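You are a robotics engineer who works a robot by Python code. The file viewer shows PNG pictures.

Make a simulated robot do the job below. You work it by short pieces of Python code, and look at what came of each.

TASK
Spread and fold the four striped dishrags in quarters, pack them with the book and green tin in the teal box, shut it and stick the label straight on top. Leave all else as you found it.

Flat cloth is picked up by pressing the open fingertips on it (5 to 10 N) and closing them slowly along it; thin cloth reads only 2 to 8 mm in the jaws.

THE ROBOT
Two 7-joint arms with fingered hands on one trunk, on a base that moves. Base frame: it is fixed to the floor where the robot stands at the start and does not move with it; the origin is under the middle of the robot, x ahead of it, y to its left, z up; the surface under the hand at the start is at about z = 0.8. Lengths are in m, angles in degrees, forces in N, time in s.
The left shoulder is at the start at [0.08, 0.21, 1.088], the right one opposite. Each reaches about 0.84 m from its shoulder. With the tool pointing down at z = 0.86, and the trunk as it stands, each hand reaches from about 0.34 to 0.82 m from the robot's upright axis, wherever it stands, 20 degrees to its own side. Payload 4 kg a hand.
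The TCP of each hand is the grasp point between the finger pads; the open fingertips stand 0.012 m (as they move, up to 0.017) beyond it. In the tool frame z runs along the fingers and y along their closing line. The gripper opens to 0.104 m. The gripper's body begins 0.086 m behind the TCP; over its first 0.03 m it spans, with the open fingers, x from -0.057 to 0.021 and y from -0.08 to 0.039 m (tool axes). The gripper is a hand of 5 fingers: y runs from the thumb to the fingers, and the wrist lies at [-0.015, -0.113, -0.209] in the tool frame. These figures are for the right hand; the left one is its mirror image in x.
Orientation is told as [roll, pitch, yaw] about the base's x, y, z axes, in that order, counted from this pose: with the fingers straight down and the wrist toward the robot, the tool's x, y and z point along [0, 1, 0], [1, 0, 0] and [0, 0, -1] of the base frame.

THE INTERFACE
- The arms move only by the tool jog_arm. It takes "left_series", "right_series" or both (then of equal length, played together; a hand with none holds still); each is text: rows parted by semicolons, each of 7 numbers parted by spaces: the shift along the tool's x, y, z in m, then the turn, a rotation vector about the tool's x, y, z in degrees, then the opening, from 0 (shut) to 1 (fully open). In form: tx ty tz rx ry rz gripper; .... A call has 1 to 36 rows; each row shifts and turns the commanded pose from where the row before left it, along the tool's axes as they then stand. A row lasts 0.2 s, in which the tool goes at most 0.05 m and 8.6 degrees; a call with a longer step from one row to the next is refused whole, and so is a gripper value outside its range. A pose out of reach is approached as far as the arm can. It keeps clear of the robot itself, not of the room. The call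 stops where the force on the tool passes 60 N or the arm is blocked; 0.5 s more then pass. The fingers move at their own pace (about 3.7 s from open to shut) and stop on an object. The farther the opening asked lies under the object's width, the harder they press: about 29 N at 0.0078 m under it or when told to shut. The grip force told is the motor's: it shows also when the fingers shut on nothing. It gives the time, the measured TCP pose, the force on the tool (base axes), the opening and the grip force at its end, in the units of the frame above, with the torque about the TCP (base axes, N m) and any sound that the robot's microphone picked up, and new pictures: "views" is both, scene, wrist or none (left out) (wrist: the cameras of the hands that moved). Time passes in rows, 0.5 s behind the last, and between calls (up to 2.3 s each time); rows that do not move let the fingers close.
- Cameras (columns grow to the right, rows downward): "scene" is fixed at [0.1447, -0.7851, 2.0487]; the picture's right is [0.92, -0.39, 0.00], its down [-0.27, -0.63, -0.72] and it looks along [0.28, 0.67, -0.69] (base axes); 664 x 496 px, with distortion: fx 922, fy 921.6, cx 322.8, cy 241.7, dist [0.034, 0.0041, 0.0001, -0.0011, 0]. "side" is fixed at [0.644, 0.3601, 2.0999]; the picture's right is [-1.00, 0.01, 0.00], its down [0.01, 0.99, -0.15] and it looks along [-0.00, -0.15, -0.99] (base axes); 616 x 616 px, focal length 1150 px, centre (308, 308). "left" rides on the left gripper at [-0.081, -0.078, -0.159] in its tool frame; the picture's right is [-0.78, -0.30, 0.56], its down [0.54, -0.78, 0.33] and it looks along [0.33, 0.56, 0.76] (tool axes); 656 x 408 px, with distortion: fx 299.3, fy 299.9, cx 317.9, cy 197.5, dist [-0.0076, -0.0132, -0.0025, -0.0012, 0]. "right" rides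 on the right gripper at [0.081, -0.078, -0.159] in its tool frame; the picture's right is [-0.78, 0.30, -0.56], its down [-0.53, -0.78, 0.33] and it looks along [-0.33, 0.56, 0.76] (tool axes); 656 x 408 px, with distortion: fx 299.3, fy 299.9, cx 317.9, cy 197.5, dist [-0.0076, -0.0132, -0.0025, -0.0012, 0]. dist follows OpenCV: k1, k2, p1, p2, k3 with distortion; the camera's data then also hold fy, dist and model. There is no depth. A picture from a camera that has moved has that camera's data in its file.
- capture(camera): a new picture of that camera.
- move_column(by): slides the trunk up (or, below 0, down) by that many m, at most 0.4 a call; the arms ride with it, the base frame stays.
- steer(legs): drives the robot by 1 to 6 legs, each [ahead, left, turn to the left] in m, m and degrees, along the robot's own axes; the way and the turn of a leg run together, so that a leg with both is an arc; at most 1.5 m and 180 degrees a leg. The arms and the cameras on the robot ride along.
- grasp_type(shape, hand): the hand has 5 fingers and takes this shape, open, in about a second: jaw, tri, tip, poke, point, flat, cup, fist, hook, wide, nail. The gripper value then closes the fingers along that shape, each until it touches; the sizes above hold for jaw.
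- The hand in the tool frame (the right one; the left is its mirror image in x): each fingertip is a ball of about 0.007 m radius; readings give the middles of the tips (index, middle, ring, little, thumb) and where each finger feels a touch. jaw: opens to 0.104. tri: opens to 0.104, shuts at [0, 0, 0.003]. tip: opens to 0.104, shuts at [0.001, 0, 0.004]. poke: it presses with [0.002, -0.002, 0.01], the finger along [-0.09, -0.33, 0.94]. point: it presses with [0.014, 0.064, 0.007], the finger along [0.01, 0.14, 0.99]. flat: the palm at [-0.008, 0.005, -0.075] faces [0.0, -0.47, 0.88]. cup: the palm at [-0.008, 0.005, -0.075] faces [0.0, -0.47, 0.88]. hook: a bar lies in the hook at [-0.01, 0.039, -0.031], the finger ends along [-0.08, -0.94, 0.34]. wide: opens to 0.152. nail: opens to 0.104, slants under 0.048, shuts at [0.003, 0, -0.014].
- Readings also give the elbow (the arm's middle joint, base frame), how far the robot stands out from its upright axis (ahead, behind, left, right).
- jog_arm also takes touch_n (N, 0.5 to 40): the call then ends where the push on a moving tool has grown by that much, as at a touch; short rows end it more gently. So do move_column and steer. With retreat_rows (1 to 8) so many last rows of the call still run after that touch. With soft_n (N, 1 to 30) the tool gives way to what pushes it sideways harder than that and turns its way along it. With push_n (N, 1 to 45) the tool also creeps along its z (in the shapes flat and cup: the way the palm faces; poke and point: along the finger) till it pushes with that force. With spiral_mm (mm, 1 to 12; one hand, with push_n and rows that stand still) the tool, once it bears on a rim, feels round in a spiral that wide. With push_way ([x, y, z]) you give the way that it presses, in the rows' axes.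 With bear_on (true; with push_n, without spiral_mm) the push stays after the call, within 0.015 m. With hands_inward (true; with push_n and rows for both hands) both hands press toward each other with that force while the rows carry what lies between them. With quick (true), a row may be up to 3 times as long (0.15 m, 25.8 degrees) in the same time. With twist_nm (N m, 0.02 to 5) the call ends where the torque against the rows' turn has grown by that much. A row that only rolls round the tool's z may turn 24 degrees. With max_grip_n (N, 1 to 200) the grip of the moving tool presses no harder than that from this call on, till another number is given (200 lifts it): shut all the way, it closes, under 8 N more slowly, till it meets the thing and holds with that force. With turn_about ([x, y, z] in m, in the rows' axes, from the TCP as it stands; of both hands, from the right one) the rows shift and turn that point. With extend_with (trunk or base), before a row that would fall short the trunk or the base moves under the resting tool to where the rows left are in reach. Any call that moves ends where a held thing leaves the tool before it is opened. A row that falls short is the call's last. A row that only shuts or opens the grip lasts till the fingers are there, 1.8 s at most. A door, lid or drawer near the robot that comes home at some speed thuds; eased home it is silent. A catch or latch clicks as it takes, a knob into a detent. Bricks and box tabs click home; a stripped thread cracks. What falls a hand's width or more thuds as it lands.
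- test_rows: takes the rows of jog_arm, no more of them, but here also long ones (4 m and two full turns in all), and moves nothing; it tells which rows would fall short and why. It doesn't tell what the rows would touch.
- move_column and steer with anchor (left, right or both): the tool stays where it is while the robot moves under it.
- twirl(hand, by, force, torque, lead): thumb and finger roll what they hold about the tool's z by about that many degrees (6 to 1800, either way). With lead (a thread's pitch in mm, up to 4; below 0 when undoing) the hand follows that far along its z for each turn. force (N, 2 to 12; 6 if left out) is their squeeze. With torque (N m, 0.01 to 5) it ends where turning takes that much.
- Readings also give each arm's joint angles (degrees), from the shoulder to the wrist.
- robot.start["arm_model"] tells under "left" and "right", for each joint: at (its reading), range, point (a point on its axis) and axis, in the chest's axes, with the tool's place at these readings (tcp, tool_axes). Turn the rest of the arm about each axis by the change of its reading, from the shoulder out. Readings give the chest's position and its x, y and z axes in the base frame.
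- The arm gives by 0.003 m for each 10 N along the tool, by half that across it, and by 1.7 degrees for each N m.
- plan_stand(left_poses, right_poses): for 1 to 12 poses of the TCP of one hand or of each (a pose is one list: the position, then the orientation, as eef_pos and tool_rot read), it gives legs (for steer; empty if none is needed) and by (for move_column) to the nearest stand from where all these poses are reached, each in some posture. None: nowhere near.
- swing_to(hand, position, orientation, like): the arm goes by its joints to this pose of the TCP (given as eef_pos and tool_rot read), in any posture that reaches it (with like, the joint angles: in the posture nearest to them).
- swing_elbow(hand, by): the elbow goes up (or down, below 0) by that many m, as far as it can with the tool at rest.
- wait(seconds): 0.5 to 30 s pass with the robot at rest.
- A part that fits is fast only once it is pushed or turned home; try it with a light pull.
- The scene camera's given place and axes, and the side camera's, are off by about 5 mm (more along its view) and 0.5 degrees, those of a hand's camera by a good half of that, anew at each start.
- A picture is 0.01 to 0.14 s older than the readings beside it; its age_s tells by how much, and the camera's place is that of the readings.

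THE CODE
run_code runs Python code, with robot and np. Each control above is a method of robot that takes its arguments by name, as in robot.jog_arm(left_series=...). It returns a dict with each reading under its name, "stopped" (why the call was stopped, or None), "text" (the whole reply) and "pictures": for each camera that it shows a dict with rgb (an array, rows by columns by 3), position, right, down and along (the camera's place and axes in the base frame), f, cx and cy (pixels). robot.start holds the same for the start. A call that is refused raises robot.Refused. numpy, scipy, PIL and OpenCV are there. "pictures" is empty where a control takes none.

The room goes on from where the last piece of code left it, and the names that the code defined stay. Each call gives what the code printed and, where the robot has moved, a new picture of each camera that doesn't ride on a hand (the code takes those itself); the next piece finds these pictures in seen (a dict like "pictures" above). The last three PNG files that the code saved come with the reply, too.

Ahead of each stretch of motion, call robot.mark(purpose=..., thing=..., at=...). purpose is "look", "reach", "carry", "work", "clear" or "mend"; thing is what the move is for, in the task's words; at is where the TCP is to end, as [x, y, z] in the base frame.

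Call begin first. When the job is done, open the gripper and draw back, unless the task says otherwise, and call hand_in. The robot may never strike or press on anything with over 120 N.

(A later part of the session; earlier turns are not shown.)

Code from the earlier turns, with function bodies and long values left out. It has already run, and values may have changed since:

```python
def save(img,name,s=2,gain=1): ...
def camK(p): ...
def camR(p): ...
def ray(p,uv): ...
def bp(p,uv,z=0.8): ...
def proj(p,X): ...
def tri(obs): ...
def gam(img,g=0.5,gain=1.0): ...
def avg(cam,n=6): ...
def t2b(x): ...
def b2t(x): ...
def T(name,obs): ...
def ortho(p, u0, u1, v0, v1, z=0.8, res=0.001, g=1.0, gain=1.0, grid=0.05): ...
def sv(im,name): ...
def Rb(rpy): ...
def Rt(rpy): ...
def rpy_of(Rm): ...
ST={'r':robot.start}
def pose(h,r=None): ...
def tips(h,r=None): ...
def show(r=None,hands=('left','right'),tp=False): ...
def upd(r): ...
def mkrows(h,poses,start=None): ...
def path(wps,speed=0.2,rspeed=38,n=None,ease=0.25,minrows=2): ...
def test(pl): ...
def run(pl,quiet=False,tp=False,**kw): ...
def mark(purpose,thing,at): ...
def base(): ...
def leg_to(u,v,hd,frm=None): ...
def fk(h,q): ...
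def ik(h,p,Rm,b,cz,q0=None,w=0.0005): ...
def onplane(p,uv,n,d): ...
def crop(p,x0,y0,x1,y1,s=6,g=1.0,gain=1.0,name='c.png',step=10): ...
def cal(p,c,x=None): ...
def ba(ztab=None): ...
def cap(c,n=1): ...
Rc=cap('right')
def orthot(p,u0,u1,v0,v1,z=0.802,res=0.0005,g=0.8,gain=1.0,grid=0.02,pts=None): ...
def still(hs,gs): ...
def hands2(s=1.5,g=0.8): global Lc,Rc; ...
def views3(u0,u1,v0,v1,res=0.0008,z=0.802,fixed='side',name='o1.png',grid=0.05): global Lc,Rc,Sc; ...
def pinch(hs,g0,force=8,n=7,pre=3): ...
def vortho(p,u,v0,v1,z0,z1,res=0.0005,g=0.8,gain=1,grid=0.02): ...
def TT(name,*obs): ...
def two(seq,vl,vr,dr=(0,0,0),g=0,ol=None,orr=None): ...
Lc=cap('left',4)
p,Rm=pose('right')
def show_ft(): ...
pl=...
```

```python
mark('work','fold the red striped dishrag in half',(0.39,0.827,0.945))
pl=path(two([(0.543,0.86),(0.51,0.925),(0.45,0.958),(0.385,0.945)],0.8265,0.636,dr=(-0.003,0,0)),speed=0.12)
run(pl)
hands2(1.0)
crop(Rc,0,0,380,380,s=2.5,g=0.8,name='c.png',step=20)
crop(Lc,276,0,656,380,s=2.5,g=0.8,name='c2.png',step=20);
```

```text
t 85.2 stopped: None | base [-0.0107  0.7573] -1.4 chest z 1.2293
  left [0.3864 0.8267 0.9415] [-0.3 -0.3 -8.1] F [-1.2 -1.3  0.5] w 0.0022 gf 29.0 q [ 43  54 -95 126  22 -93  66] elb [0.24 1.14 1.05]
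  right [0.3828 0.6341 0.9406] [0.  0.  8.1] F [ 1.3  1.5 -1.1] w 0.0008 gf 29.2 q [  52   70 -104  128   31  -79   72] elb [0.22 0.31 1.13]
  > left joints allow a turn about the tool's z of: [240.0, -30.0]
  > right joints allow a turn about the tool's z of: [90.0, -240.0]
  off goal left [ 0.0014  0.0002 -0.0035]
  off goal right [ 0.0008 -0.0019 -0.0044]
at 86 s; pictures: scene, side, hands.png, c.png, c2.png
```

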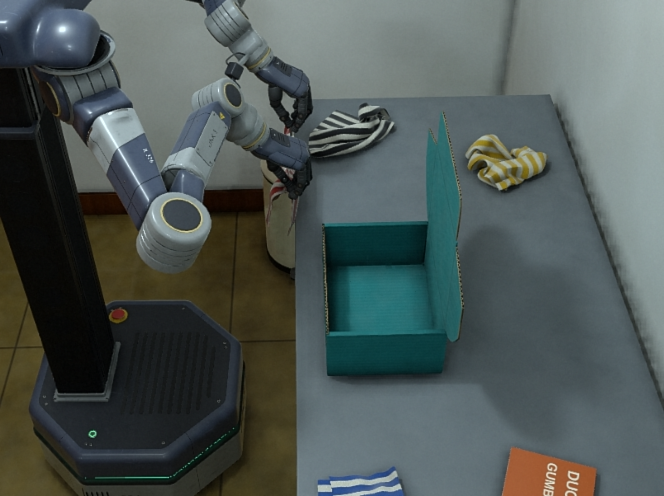

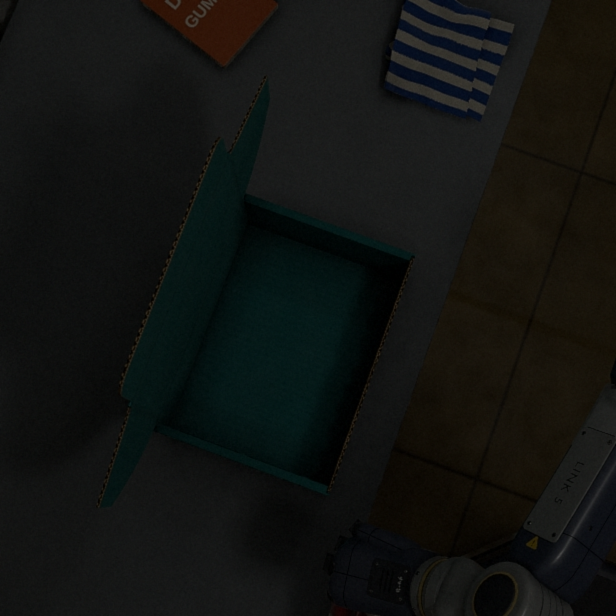

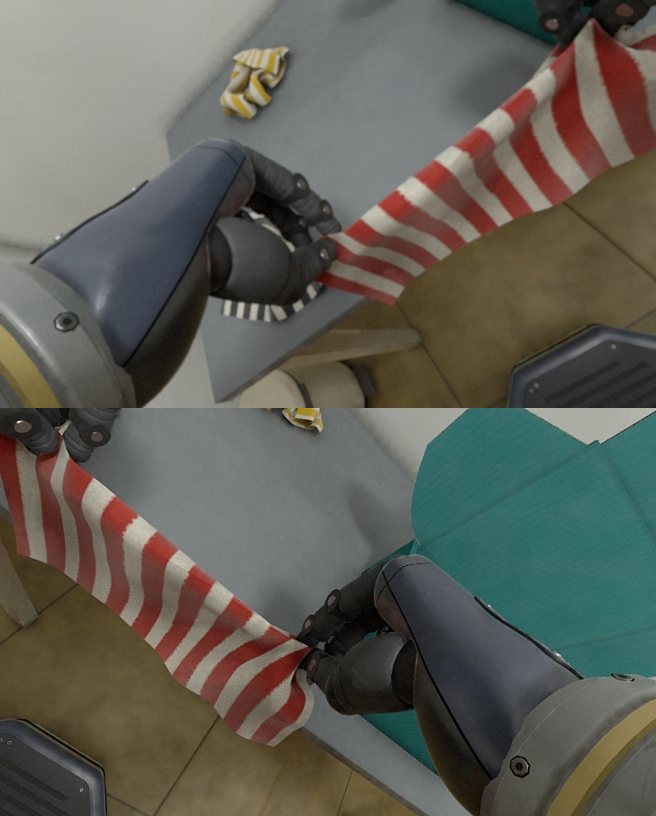

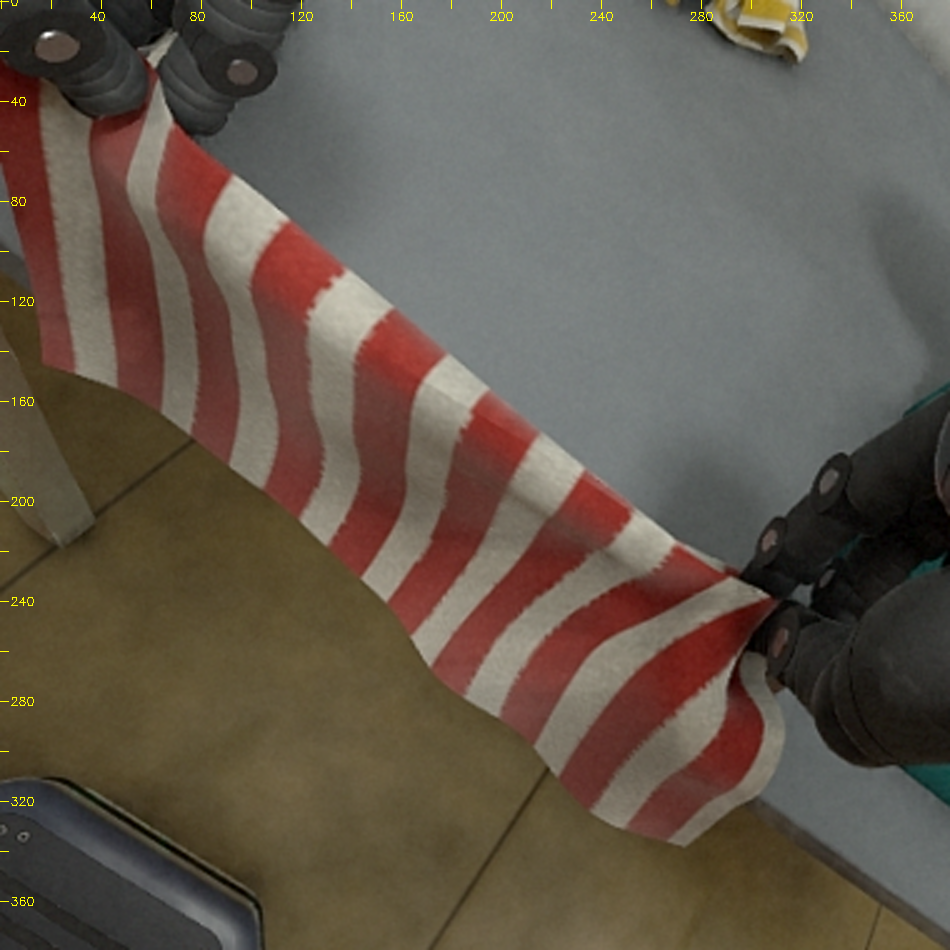

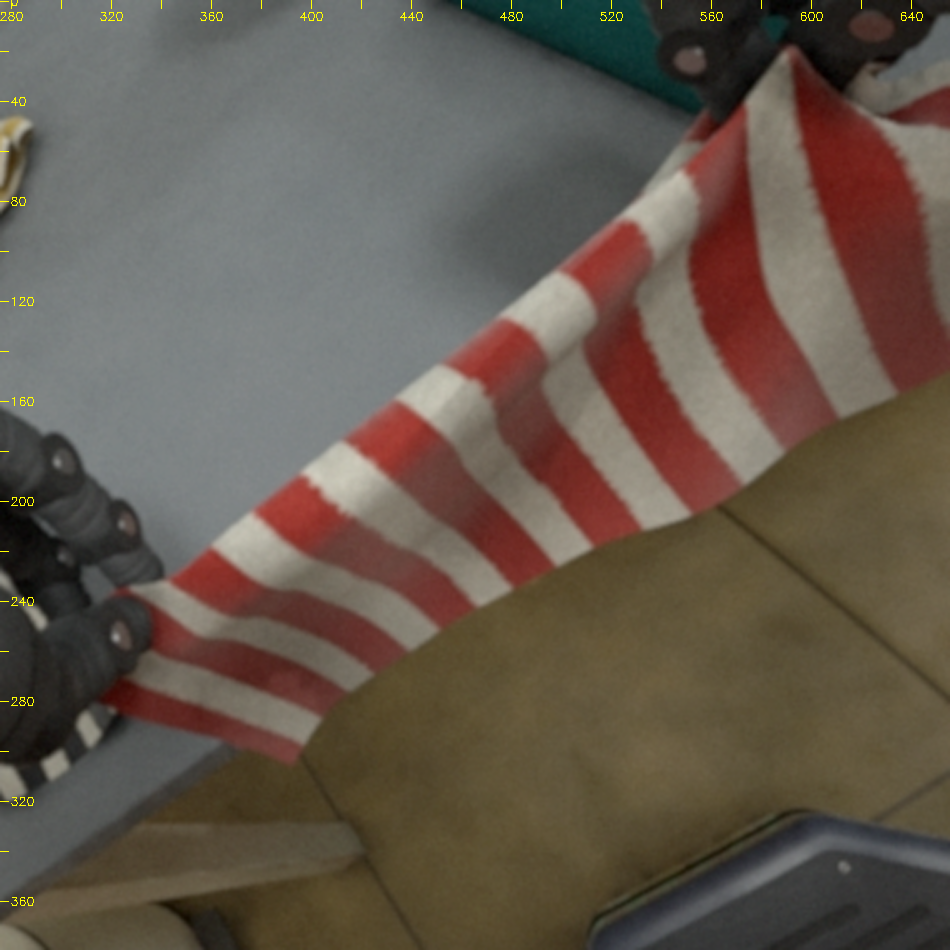

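```python
TT('NL',(Rc,(17,145)),(Lc,(394,305))); TT('mid',(Rc,(132,218)),(Lc,(482,234))); TT('r',(Rc,(213,298)),(Lc,(611,167)))
pl=path(two([(0.372,0.915),(0.40,0.897),(0.46,0.88),(0.52,0.85),(0.555,0.826)],0.8255,0.6365,dr=(0,0,0)),speed=0.10)
run(pl)
hands2(1.0)
views3(0.38,0.66,0.57,0.90,res=0.0007,fixed='scene',z=0.804)
```

```text
NL [0.3607 0.8411 0.8153] [[0.6, -0.5], [0.3, 0.5]]
mid [0.3623 0.7421 0.8336] [[0.4, -0.4], [0.3, 0.4]]
r [0.3427 0.6565 0.8562] [[0.3, -0.4], [0.4, 0.4]]
t 89.6 stopped: None | base [-0.0107  0.7573] -1.4 chest z 1.2293
  left [0.5549 0.8259 0.8255] [-0.2 -0.1 -8.2] F [-1.1  0.5  0.2] w 0.0006 gf 28.8 q [ 32  54 -91  82  25 -60  55] elb [0.27 1.11 1.05]
  right [0.5559 0.6372 0.8257] [0.  0.1 8.2] F [-0.5  0.9 -0.3] w 0.0006 gf 29.2 q [  35   65 -103   82   34  -51   58] elb [0.27 0.37 1.11]
  > left joints allow a turn about the tool's z of: [120.0, -120.0]
  > right joints allow a turn about the tool's z of: [120.0, -30.0]
at 90 s; pictures: scene, side, hands.png, o1.png
```

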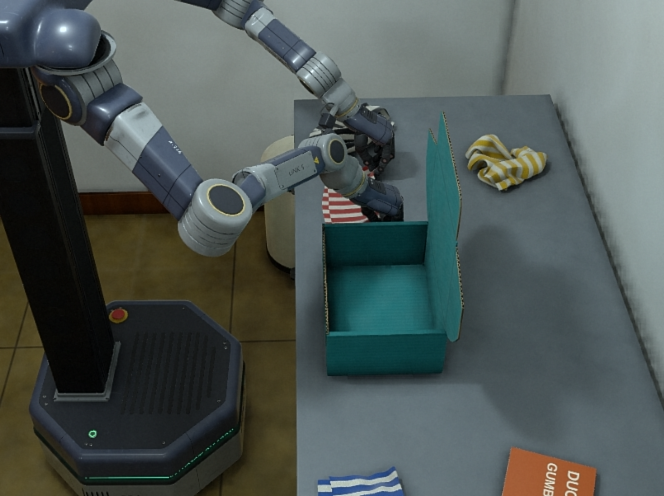

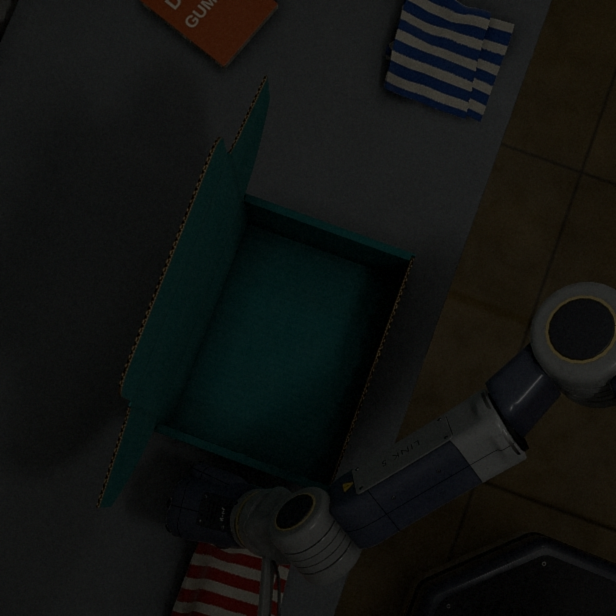

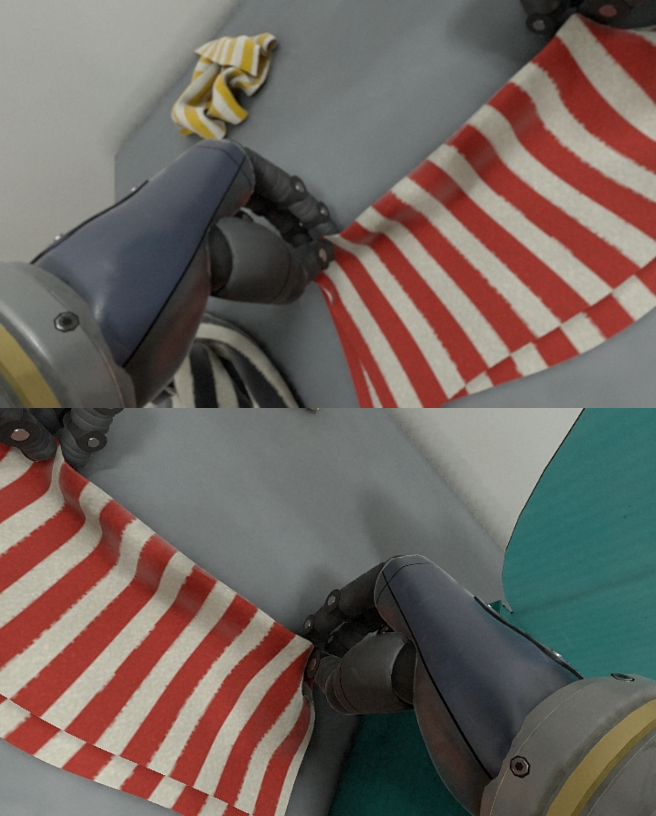

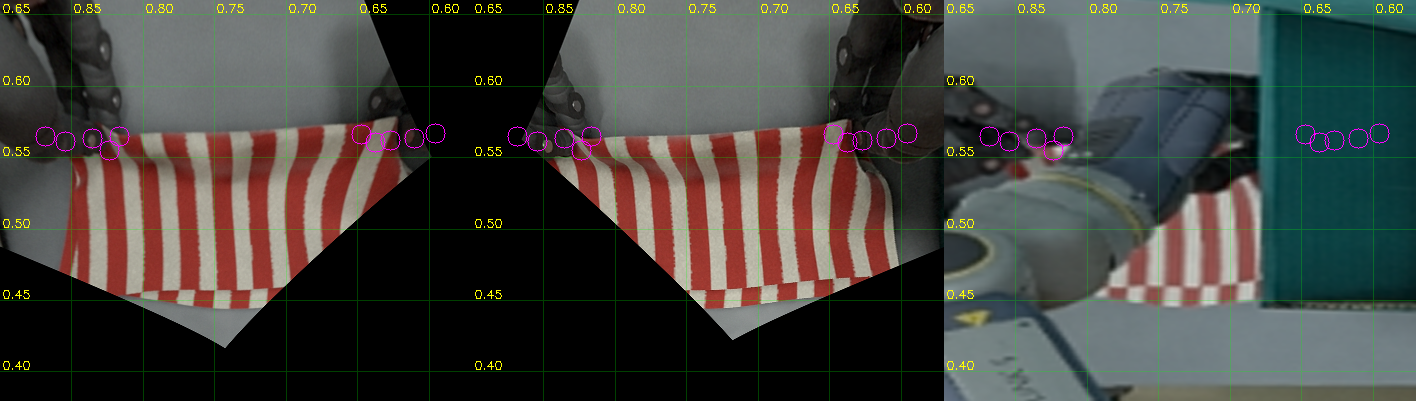

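```python
mark('clear','red striped dishrag',(0.57,0.826,0.85))
pl={}
for h in ('left','right'):
    p,Rm=pose(h)
    pl[h]=[(p+np.array([0.014*s,0,0.002*s]),Rm,0.33*s) for s in (0.25,0.5,0.75,1,1,1)]
run(pl,tp=True)
pl=path({'right':[((0.572,0.638,0.86),None,0.33),((0.53,0.635,0.95),None,0.33),((0.46,0.56,0.995),(0,0,10),0.33),((0.44,0.53,1.0),(0,0,10),0.33)],
         'left':[((0.57,0.826,0.86),(0,0,-9),0.33),((0.55,0.815,0.89),(0,0,-30),0.33),((0.52,0.775,0.89),(0,0,-68),0.33),((0.503,0.735,0.865),(0,0,-90),0.33)]},speed=0.15)
test(pl)
mark('reach','red striped dishrag',(0.503,0.735,0.815))
run(pl,tp=True)
hands2(1.0)
views3(0.38,0.62,0.57,0.90,res=0.0007,z=0.805,fixed='scene')
```

```text
t 90.8 stopped: None | base [-0.0107  0.7573] -1.4 chest z 1.2288
  left [0.5692 0.8265 0.8276] [-0.2 -0.2 -8.2] F [-1.1  2.  -0.2] w 0.0339 gf 0.0 q [ 30  56 -90  79  27 -58  54] elb [0.28 1.1  1.06]
    tips [[0.5928, 0.8172, 0.824], [0.5949, 0.8332, 0.8238], [0.5974, 0.8501, 0.8277], [0.6023, 0.865, 0.8398], [0.5443, 0.8296, 0.8247]]
  right [0.5702 0.6364 0.8279] [0.  0.  8.2] F [-1.2 -0.2 -1.1] w 0.0336 gf 0.1 q [  34   66 -102   79   36  -50   56] elb [0.28 0.37 1.11]
    tips [[0.5933, 0.646, 0.8239], [0.5954, 0.6288, 0.8245], [0.5988, 0.6122, 0.8279], [0.6028, 0.5985, 0.8398], [0.5451, 0.6322, 0.8251]]
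  > left_mean force: [-0.2, 2.29, -0.22]
  > right_mean force: [-1.22, 0.09, -1.23]
  > left joints allow a turn about the tool's z of: [110.0, -110.0]
  > right joints allow a turn about the tool's z of: [120.0, -30.0]
TEST 17 rows: every row is in reach
left fingertips at the last pose, as now bent (base frame): [[0.72, 0.482, 0.861], [0.736, 0.475, 0.861], [0.751, 0.469, 0.865], [0.764, 0.462, 0.877], [0.744, 0.525, 0.862]]
right fingertips at the last pose, as now bent (base frame): [[0.627, 0.337, 0.996], [0.624, 0.32, 0.996], [0.621, 0.303, 1.0], [0.621, 0.289, 1.012], [0.577, 0.341, 0.997]]
t 95.3 stopped: None | base [-0.0107  0.7573] -1.4 chest z 1.2297
  right [0.4396 0.5311 1.0001] [ 0.2  0.1 10. ] F [-0.6 -0.1  0.8] w 0.0336 gf 0.0 q [ 69  84 -91 120  59 -64  45] elb [0.15 0.26 1.2 ]
    tips [[0.4625, 0.5414, 0.9961], [0.4651, 0.5243, 0.9966], [0.469, 0.5078, 1.0], [0.4735, 0.4941, 1.0118], [0.4147, 0.5261, 0.9973]]
  left [0.5027 0.7355 0.8646] [  0.1   0.  -90.1] F [-1.2  1.5 -0.3] w 0.0342 gf 0.1 q [ 22  64 -86  67  94 -59 -53] elb [0.32 1.08 1.1 ]
    tips [[0.4967, 0.7109, 0.8609], [0.5129, 0.7111, 0.8608], [0.5299, 0.711, 0.8647], [0.5453, 0.7082, 0.877], [0.5022, 0.7606, 0.8618]]
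  > left joints allow a turn about the tool's z of: [70.0, -210.0]
  > right joints allow a turn about the tool's z of: [130.0, -200.0]
at 95 s; pictures: scene, side, hands.png, o1.png
```

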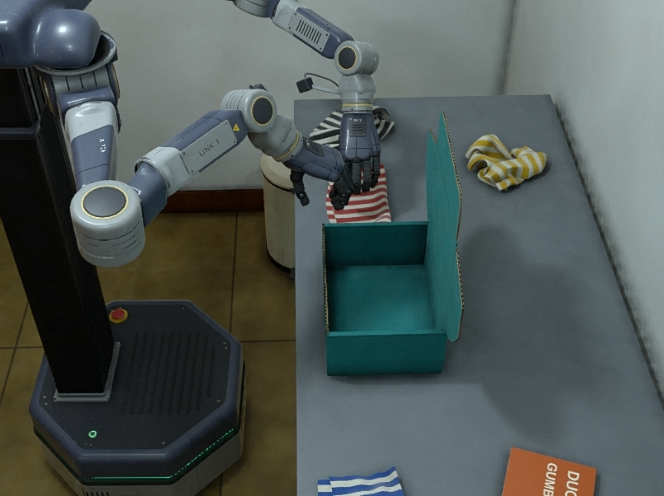

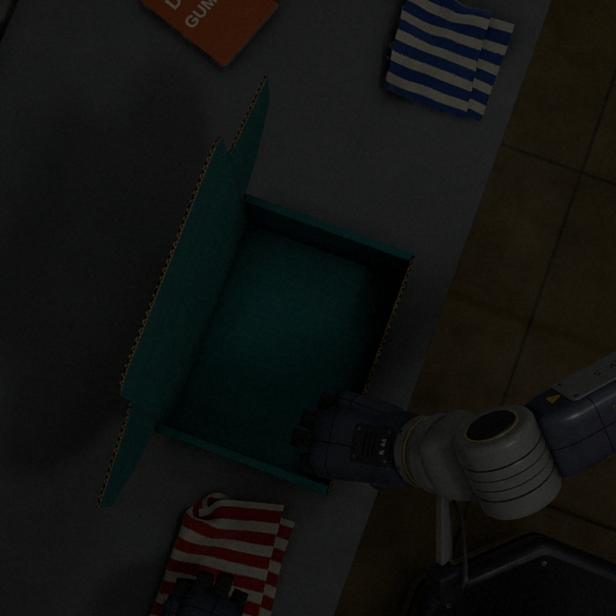

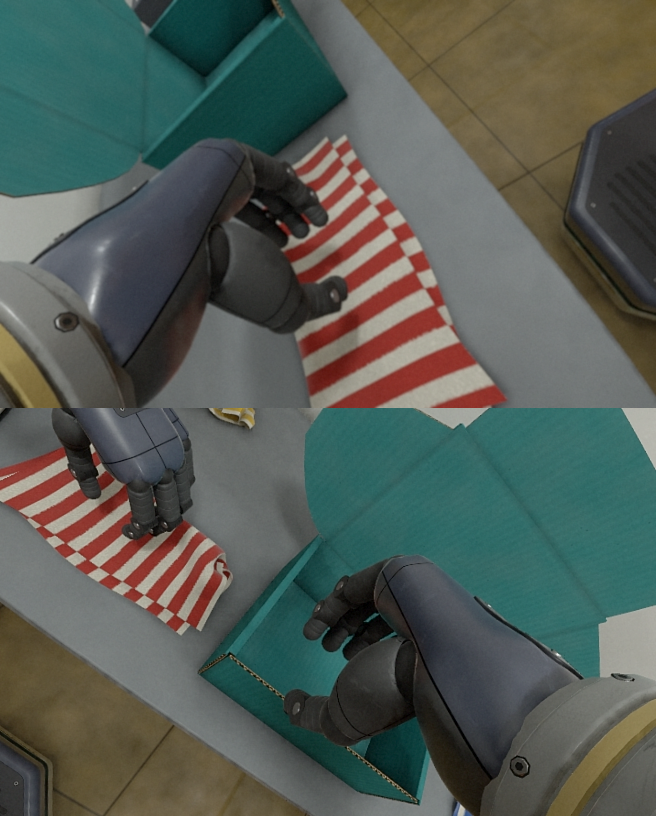

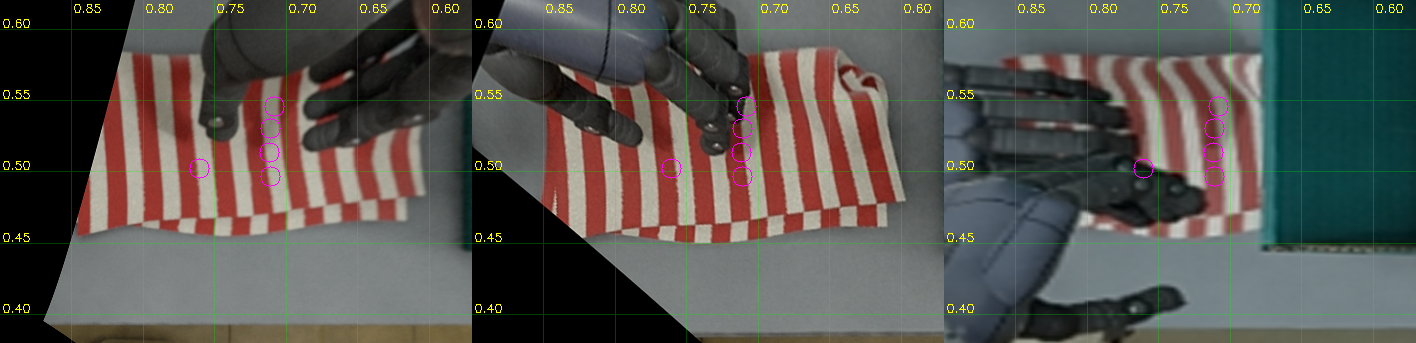

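```python
pl=path({'left':[((0.514,0.729,0.835),(0,0,-90),0.34),((0.515,0.729,0.815),(0,0,-90),0.34)]},speed=0.07)
run(pl)
pinch(('left',),0.34,force=8,n=6)
hands2(1.0)
views3(0.38,0.62,0.57,0.90,res=0.0007,z=0.805,fixed='side')
```

```text
t 96.8 stopped: None | base [-0.0107  0.7573] -1.4 chest z 1.23
  left [0.5144 0.7288 0.8151] [  0.1   0.  -90.1] F [-0.6  1.8  1. ] w 0.0356 gf 0.0 q [ 17  60 -85  56  95 -56 -61] elb [0.32 1.06 1.08]
  > left joints allow a turn about the tool's z of: [50.0, -190.0]
t 99.7 stopped: None | base [-0.0107  0.7573] -1.4 chest z 1.2301
  left [0.5143 0.7277 0.8123] [  0.1  -0.3 -90.1] F [-2.2  2.5 10.1] w 0.0073 gf 28.9 q [ 17  60 -84  56  95 -55 -62] elb [0.32 1.05 1.08]
    tips [[0.5095, 0.7164, 0.8098], [0.5252, 0.718, 0.8087], [0.5417, 0.721, 0.8119], [0.5577, 0.7194, 0.8244], [0.514, 0.7298, 0.8135]]
  > left_mean force: [-0.59, 1.77, 6.99]
  > right_mean force: [-0.36, 0.1, 0.67]
  > left joints allow a turn about the tool's z of: [50.0, -180.0]
at 100 s; pictures: scene, side, hands.png, o1.png
```

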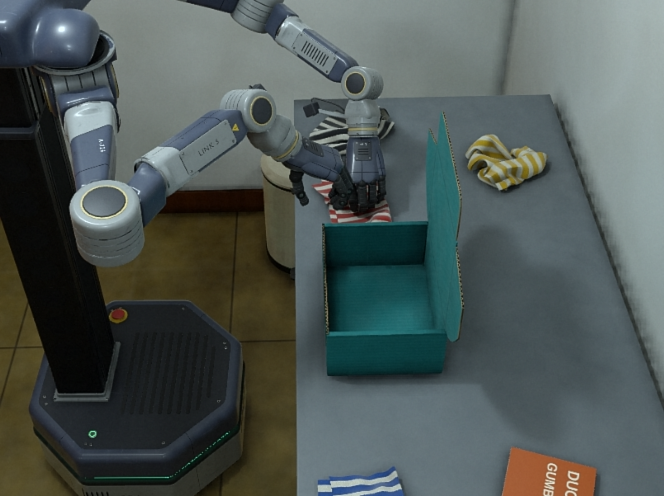

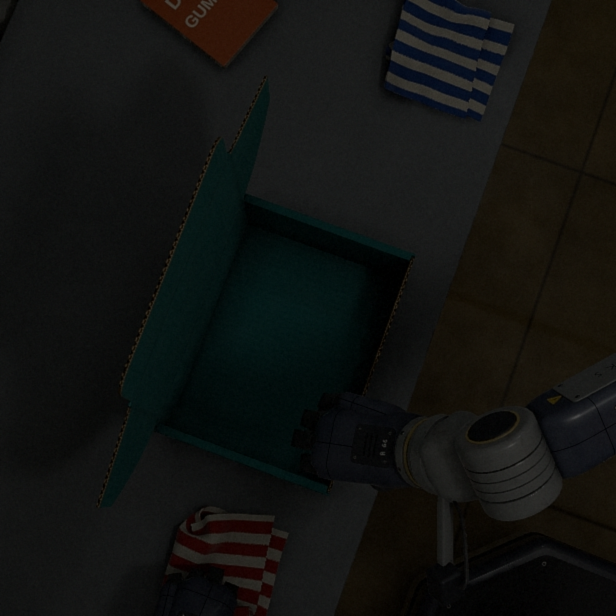

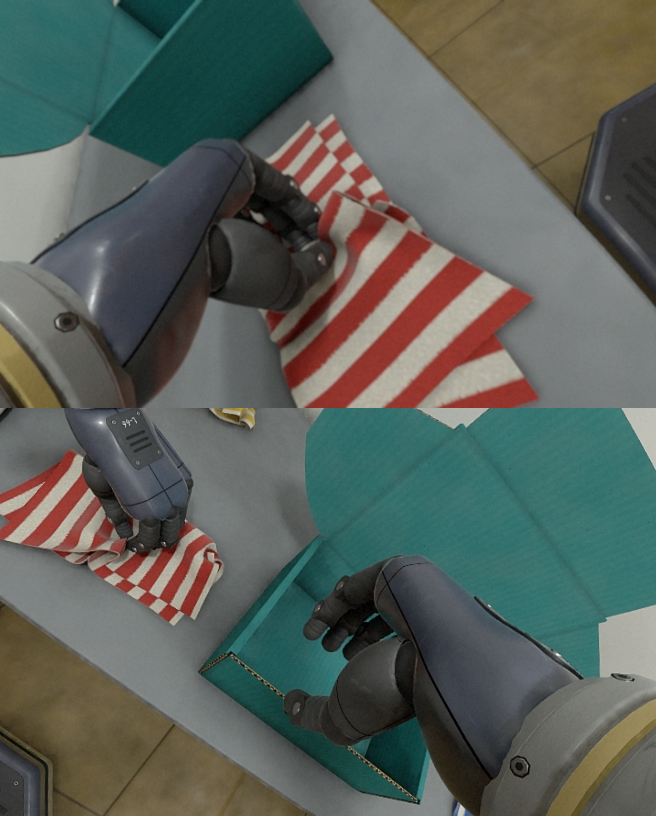

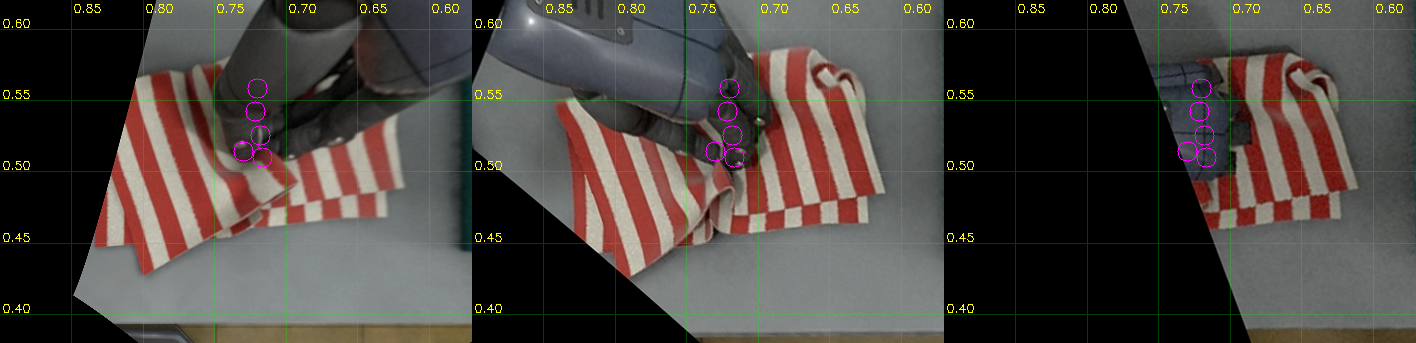

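```python
mark('work','fold the red striped dishrag in quarters',(0.51,0.62,0.95))
pl=path({'left':[((0.514,0.727,0.85),(0,0,-90),0),((0.513,0.72,0.885),None,0)]},speed=0.08)
run(pl,tp=True)
hands2(1.6)
```

```text
t 101.9 stopped: None | base [-0.0107  0.7573] -1.4 chest z 1.2306
  left [0.5133 0.72   0.8807] [ -0.1   0.3 -89.6] F [-0.7  1.1 -0.6] w 0.0011 gf 28.9 q [ 18  67 -84  64  94 -60 -52] elb [0.33 1.06 1.11]
    tips [[0.5054, 0.71, 0.8766], [0.5251, 0.7113, 0.8769], [0.5409, 0.7178, 0.8808], [0.5564, 0.715, 0.8922], [0.5149, 0.72, 0.8807]]
  > left joints allow a turn about the tool's z of: [60.0, -200.0]
  off goal left [ 0.0003  0.     -0.0043]
at 102 s; pictures: scene, side, hands.png
```

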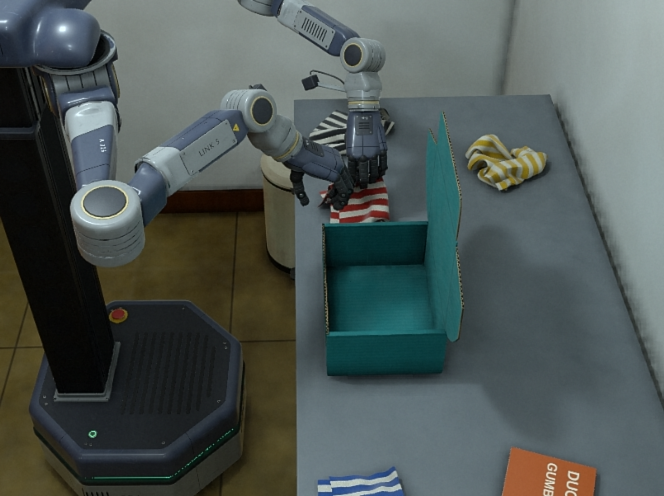

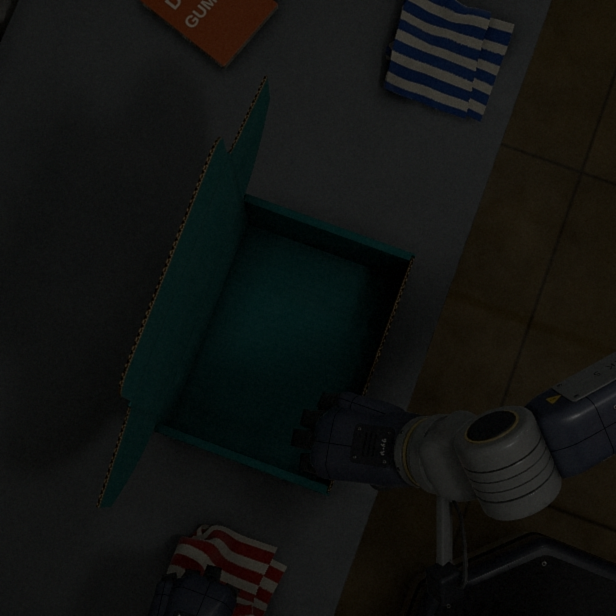

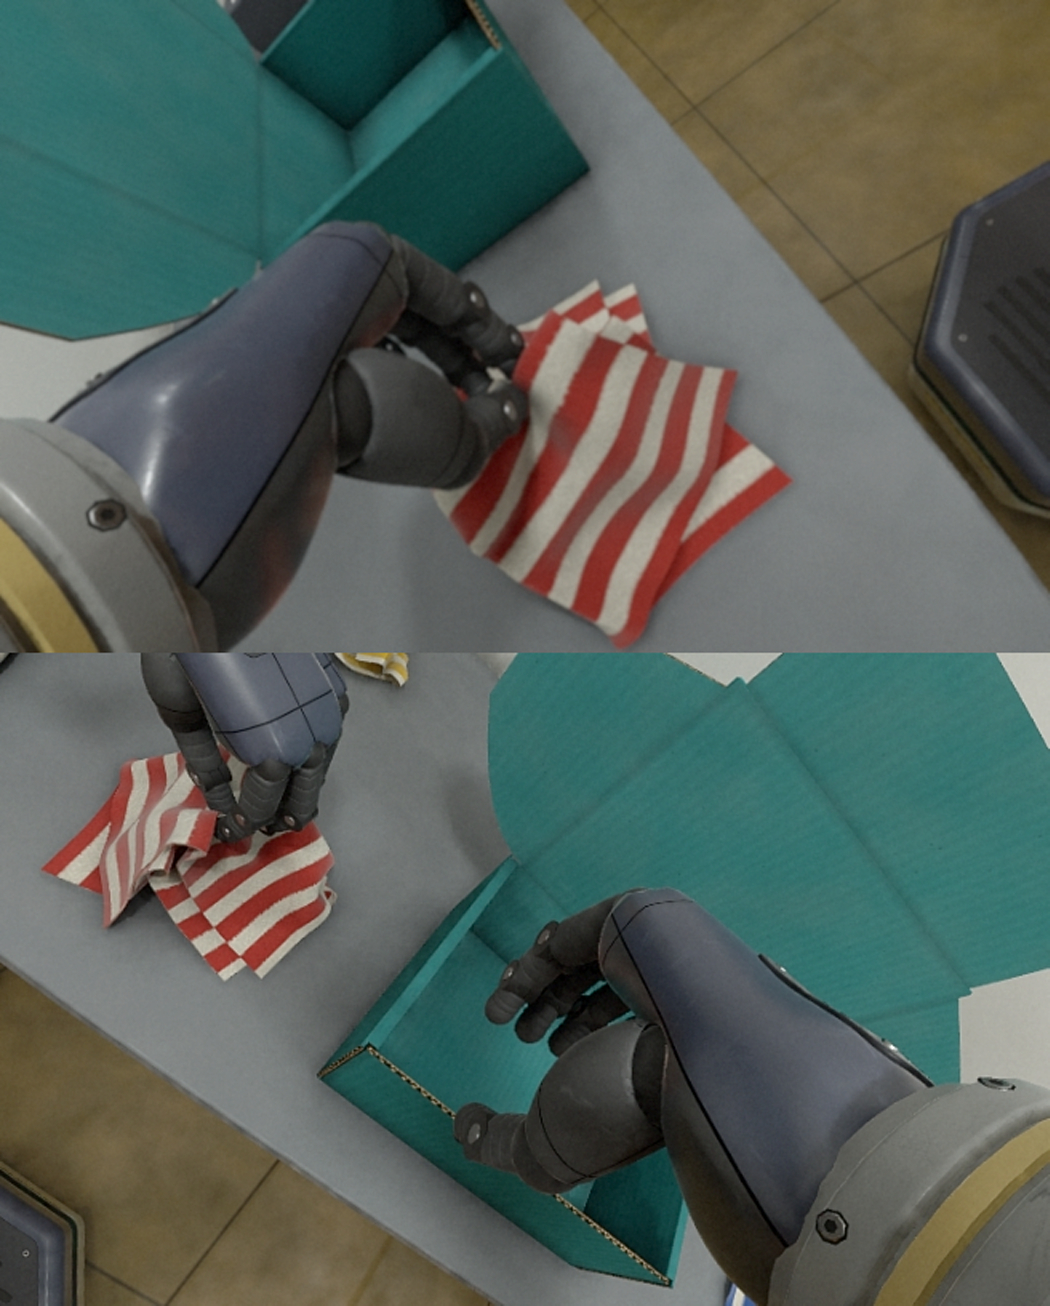

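```python
pl=path({'left':[((0.512,0.70,0.935),(0,0,-90),0),((0.51,0.66,0.962),None,0),((0.51,0.62,0.955),None,0)]},speed=0.10)
test(pl);run(pl,tp=True)
hands2(1.6)
```

```text
TEST 10 rows: every row is in reach
left fingertips at the last pose, as now bent (base frame): [[0.689, 0.386, 0.951], [0.707, 0.38, 0.951], [0.725, 0.381, 0.955], [0.738, 0.372, 0.967], [0.701, 0.392, 0.955]]
t 104.3 stopped: None | base [-0.0107  0.7573] -1.4 chest z 1.2298
  left [0.5102 0.6199 0.9548] [  0.2   0.  -90.1] F [-1.2  2.1  1.2] w 0.0011 gf 29.4 q [  3  76 -80  58  96 -61 -41] elb [0.37 0.99 1.15]
    tips [[0.5022, 0.6099, 0.9507], [0.5219, 0.611, 0.9511], [0.5378, 0.6174, 0.9551], [0.5531, 0.6145, 0.9666], [0.5118, 0.6198, 0.9548]]
  > left joints allow a turn about the tool's z of: [40.0, -120.0]
at 105 s; pictures: scene, side, hands.png
```

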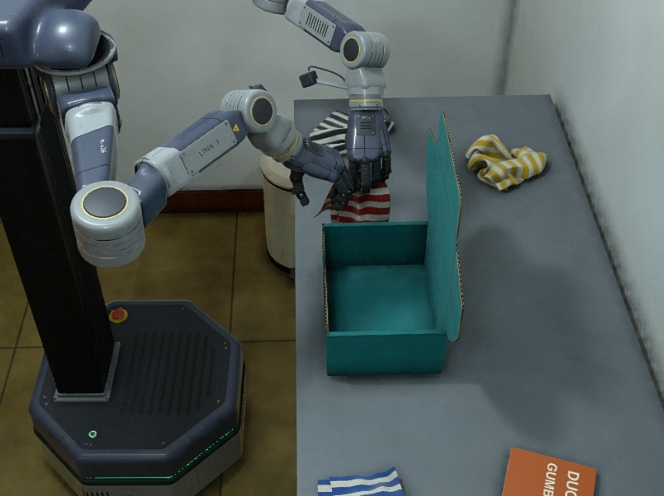

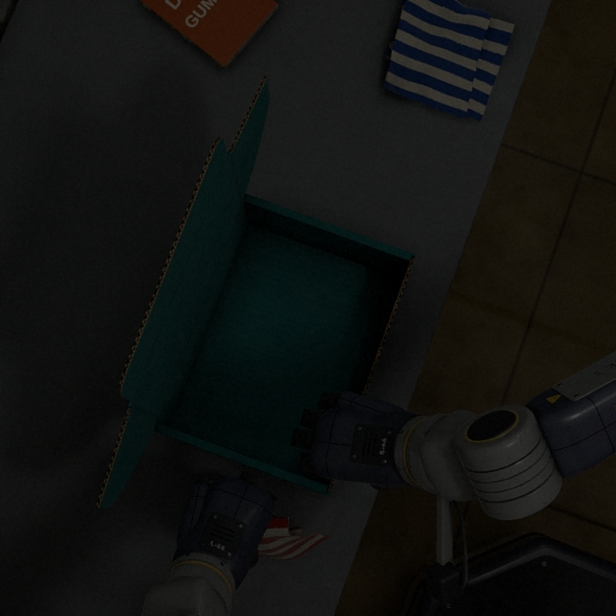

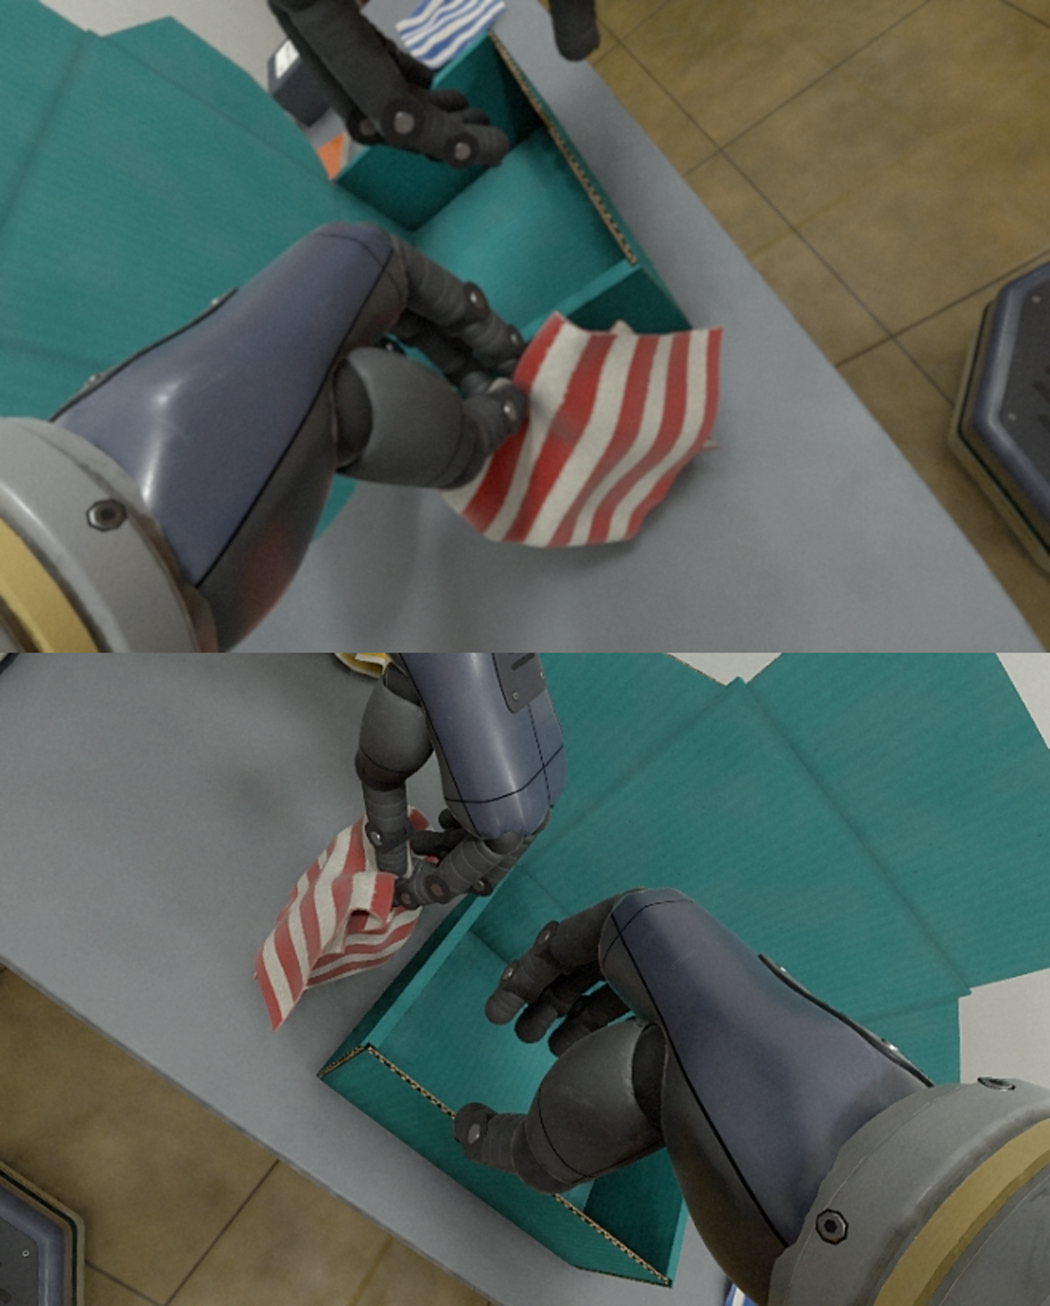

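```python
mark('work','fold the red striped dishrag in quarters',(0.52,0.77,0.825))
pl=path({'left':[((0.512,0.628,0.935),(0,-14,-90),0),((0.515,0.665,0.90),(0,-22,-90),0),((0.518,0.71,0.868),(0,-25,-90),0),((0.52,0.748,0.84),(0,-25,-90),0),((0.52,0.77,0.824),(0,-25,-90),0)]},speed=0.09)
test(pl);run(pl,tp=True)
hands2(1.6)
```

```text
TEST 16 rows: every row is in reach
left fingertips at the last pose, as now bent (base frame): [[0.752, 0.522, 0.825], [0.771, 0.516, 0.824], [0.789, 0.517, 0.825], [0.804, 0.514, 0.837], [0.765, 0.528, 0.824]]
t 109.2 stopped: None | base [-0.0107  0.7573] -1.4 chest z 1.2303
  left [0.5193 0.771  0.824 ] [ -0.2 -24.9 -90. ] F [-0.8  0.8  2.3] w 0.0011 gf 28.7 q [ 28  47 -68  50 109 -66 -93] elb [0.26 1.08 1.02]
    tips [[0.5113, 0.7602, 0.8245], [0.531, 0.7614, 0.8243], [0.5469, 0.7689, 0.8251], [0.5623, 0.771, 0.8366], [0.5209, 0.7709, 0.824]]
  > left joints allow a turn about the tool's z of: [60.0, -50.0]
at 109 s; pictures: scene, side, hands.png
```

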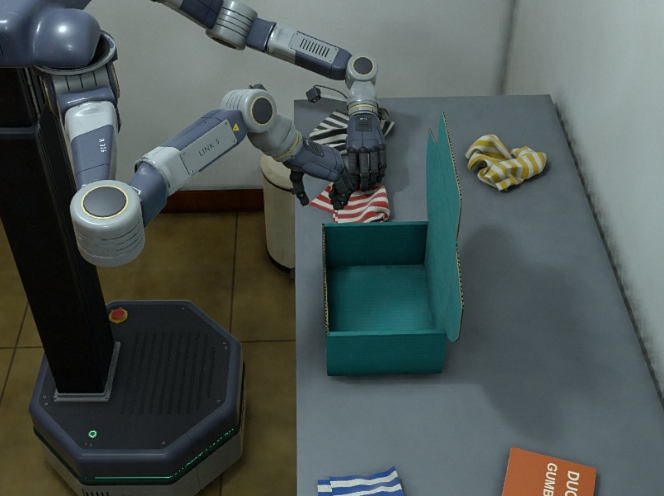

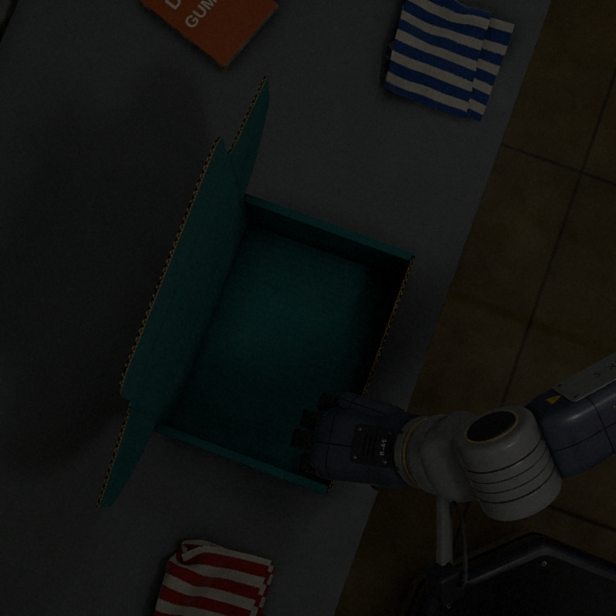

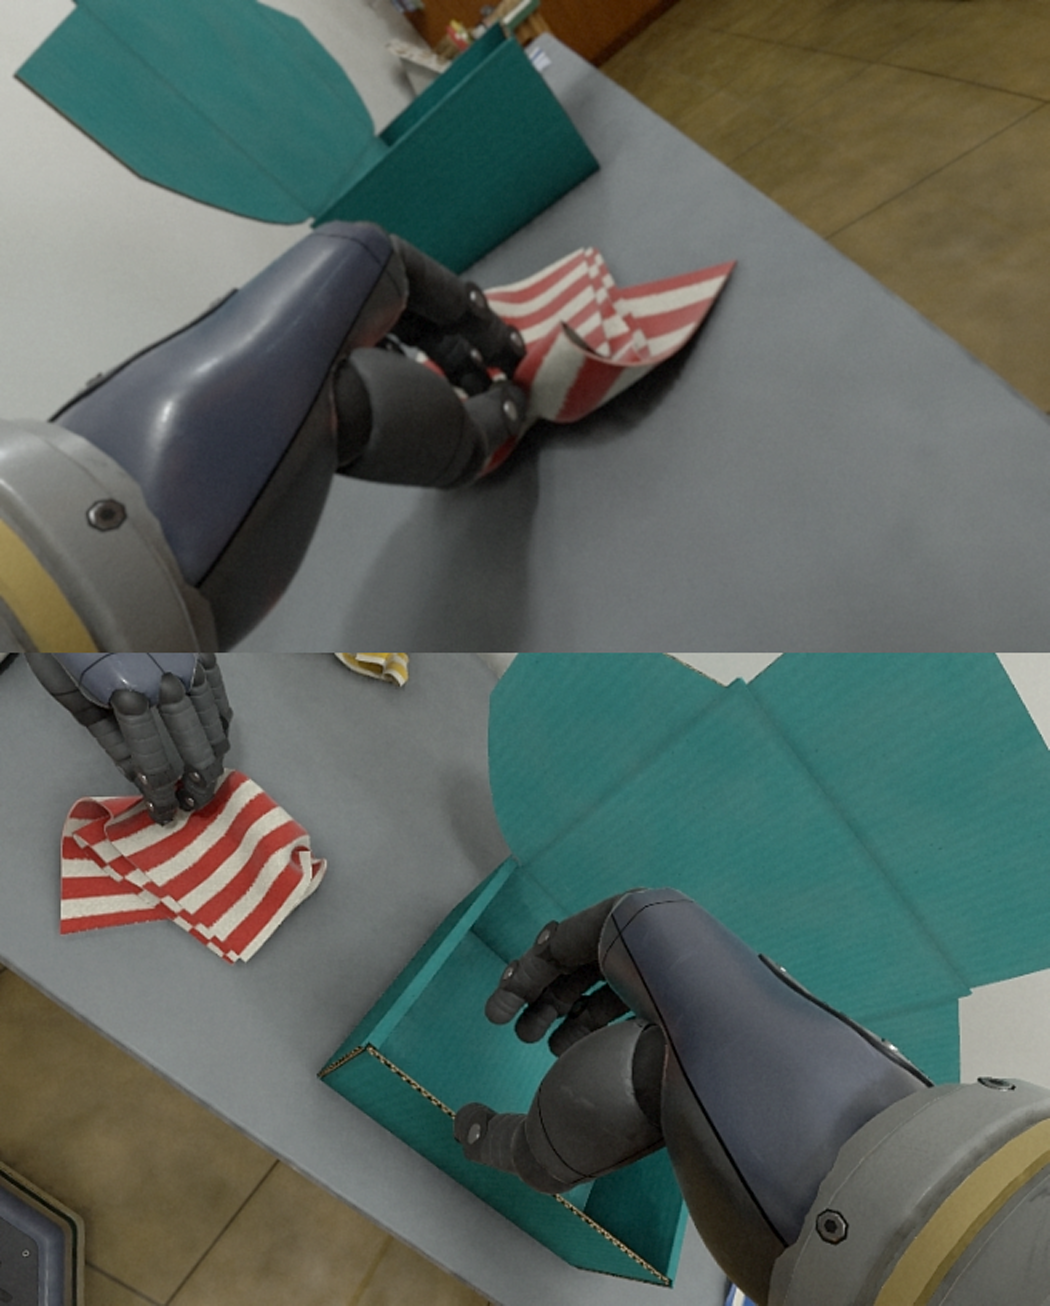

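```python
views3(0.38,0.62,0.60,0.84,res=0.0005,z=0.806,fixed='scene',name='o0.png')
mark('mend','red striped dishrag',(0.535,0.668,0.826))
pl=path({'left':[((0.522,0.775,0.87),(0,-18,-90),0),((0.526,0.80,0.93),(0,-5,-90),0),((0.53,0.83,0.958),(0,5,-90),0),((0.532,0.825,0.93),(0,8,-90),0),((0.534,0.785,0.898),(0,8,-90),0),((0.535,0.735,0.868),(0,8,-90),0),((0.535,0.692,0.84),(0,8,-90),0),((0.535,0.668,0.826),(0,8,-90),0)]},speed=0.11)
test(pl);run(pl,tp=True)
hands2(1.6)
```

```text
TEST 23 rows: every row is in reach
left fingertips at the last pose, as now bent (base frame): [[0.729, 0.422, 0.821], [0.748, 0.415, 0.821], [0.766, 0.415, 0.826], [0.778, 0.406, 0.837], [0.742, 0.427, 0.826]]
t 114.9 stopped: None | base [-0.0107  0.7573] -1.4 chest z 1.2302
  left [0.5347 0.6672 0.8264] [ -0.1   7.9 -90. ] F [-1.1  1.4 -1.2] w 0.0008 gf 29.3 q [ -2  66 -81  41  91 -59 -55] elb [0.35 0.97 1.11]
    tips [[0.5267, 0.6578, 0.821], [0.5453, 0.6588, 0.8204], [0.5623, 0.6648, 0.8262], [0.5778, 0.6618, 0.8374], [0.536, 0.6667, 0.8273]]
  > left joints allow a turn about the tool's z of: [20.0, -130.0]
at 115 s; pictures: scene, side, o0.png, hands.png
```

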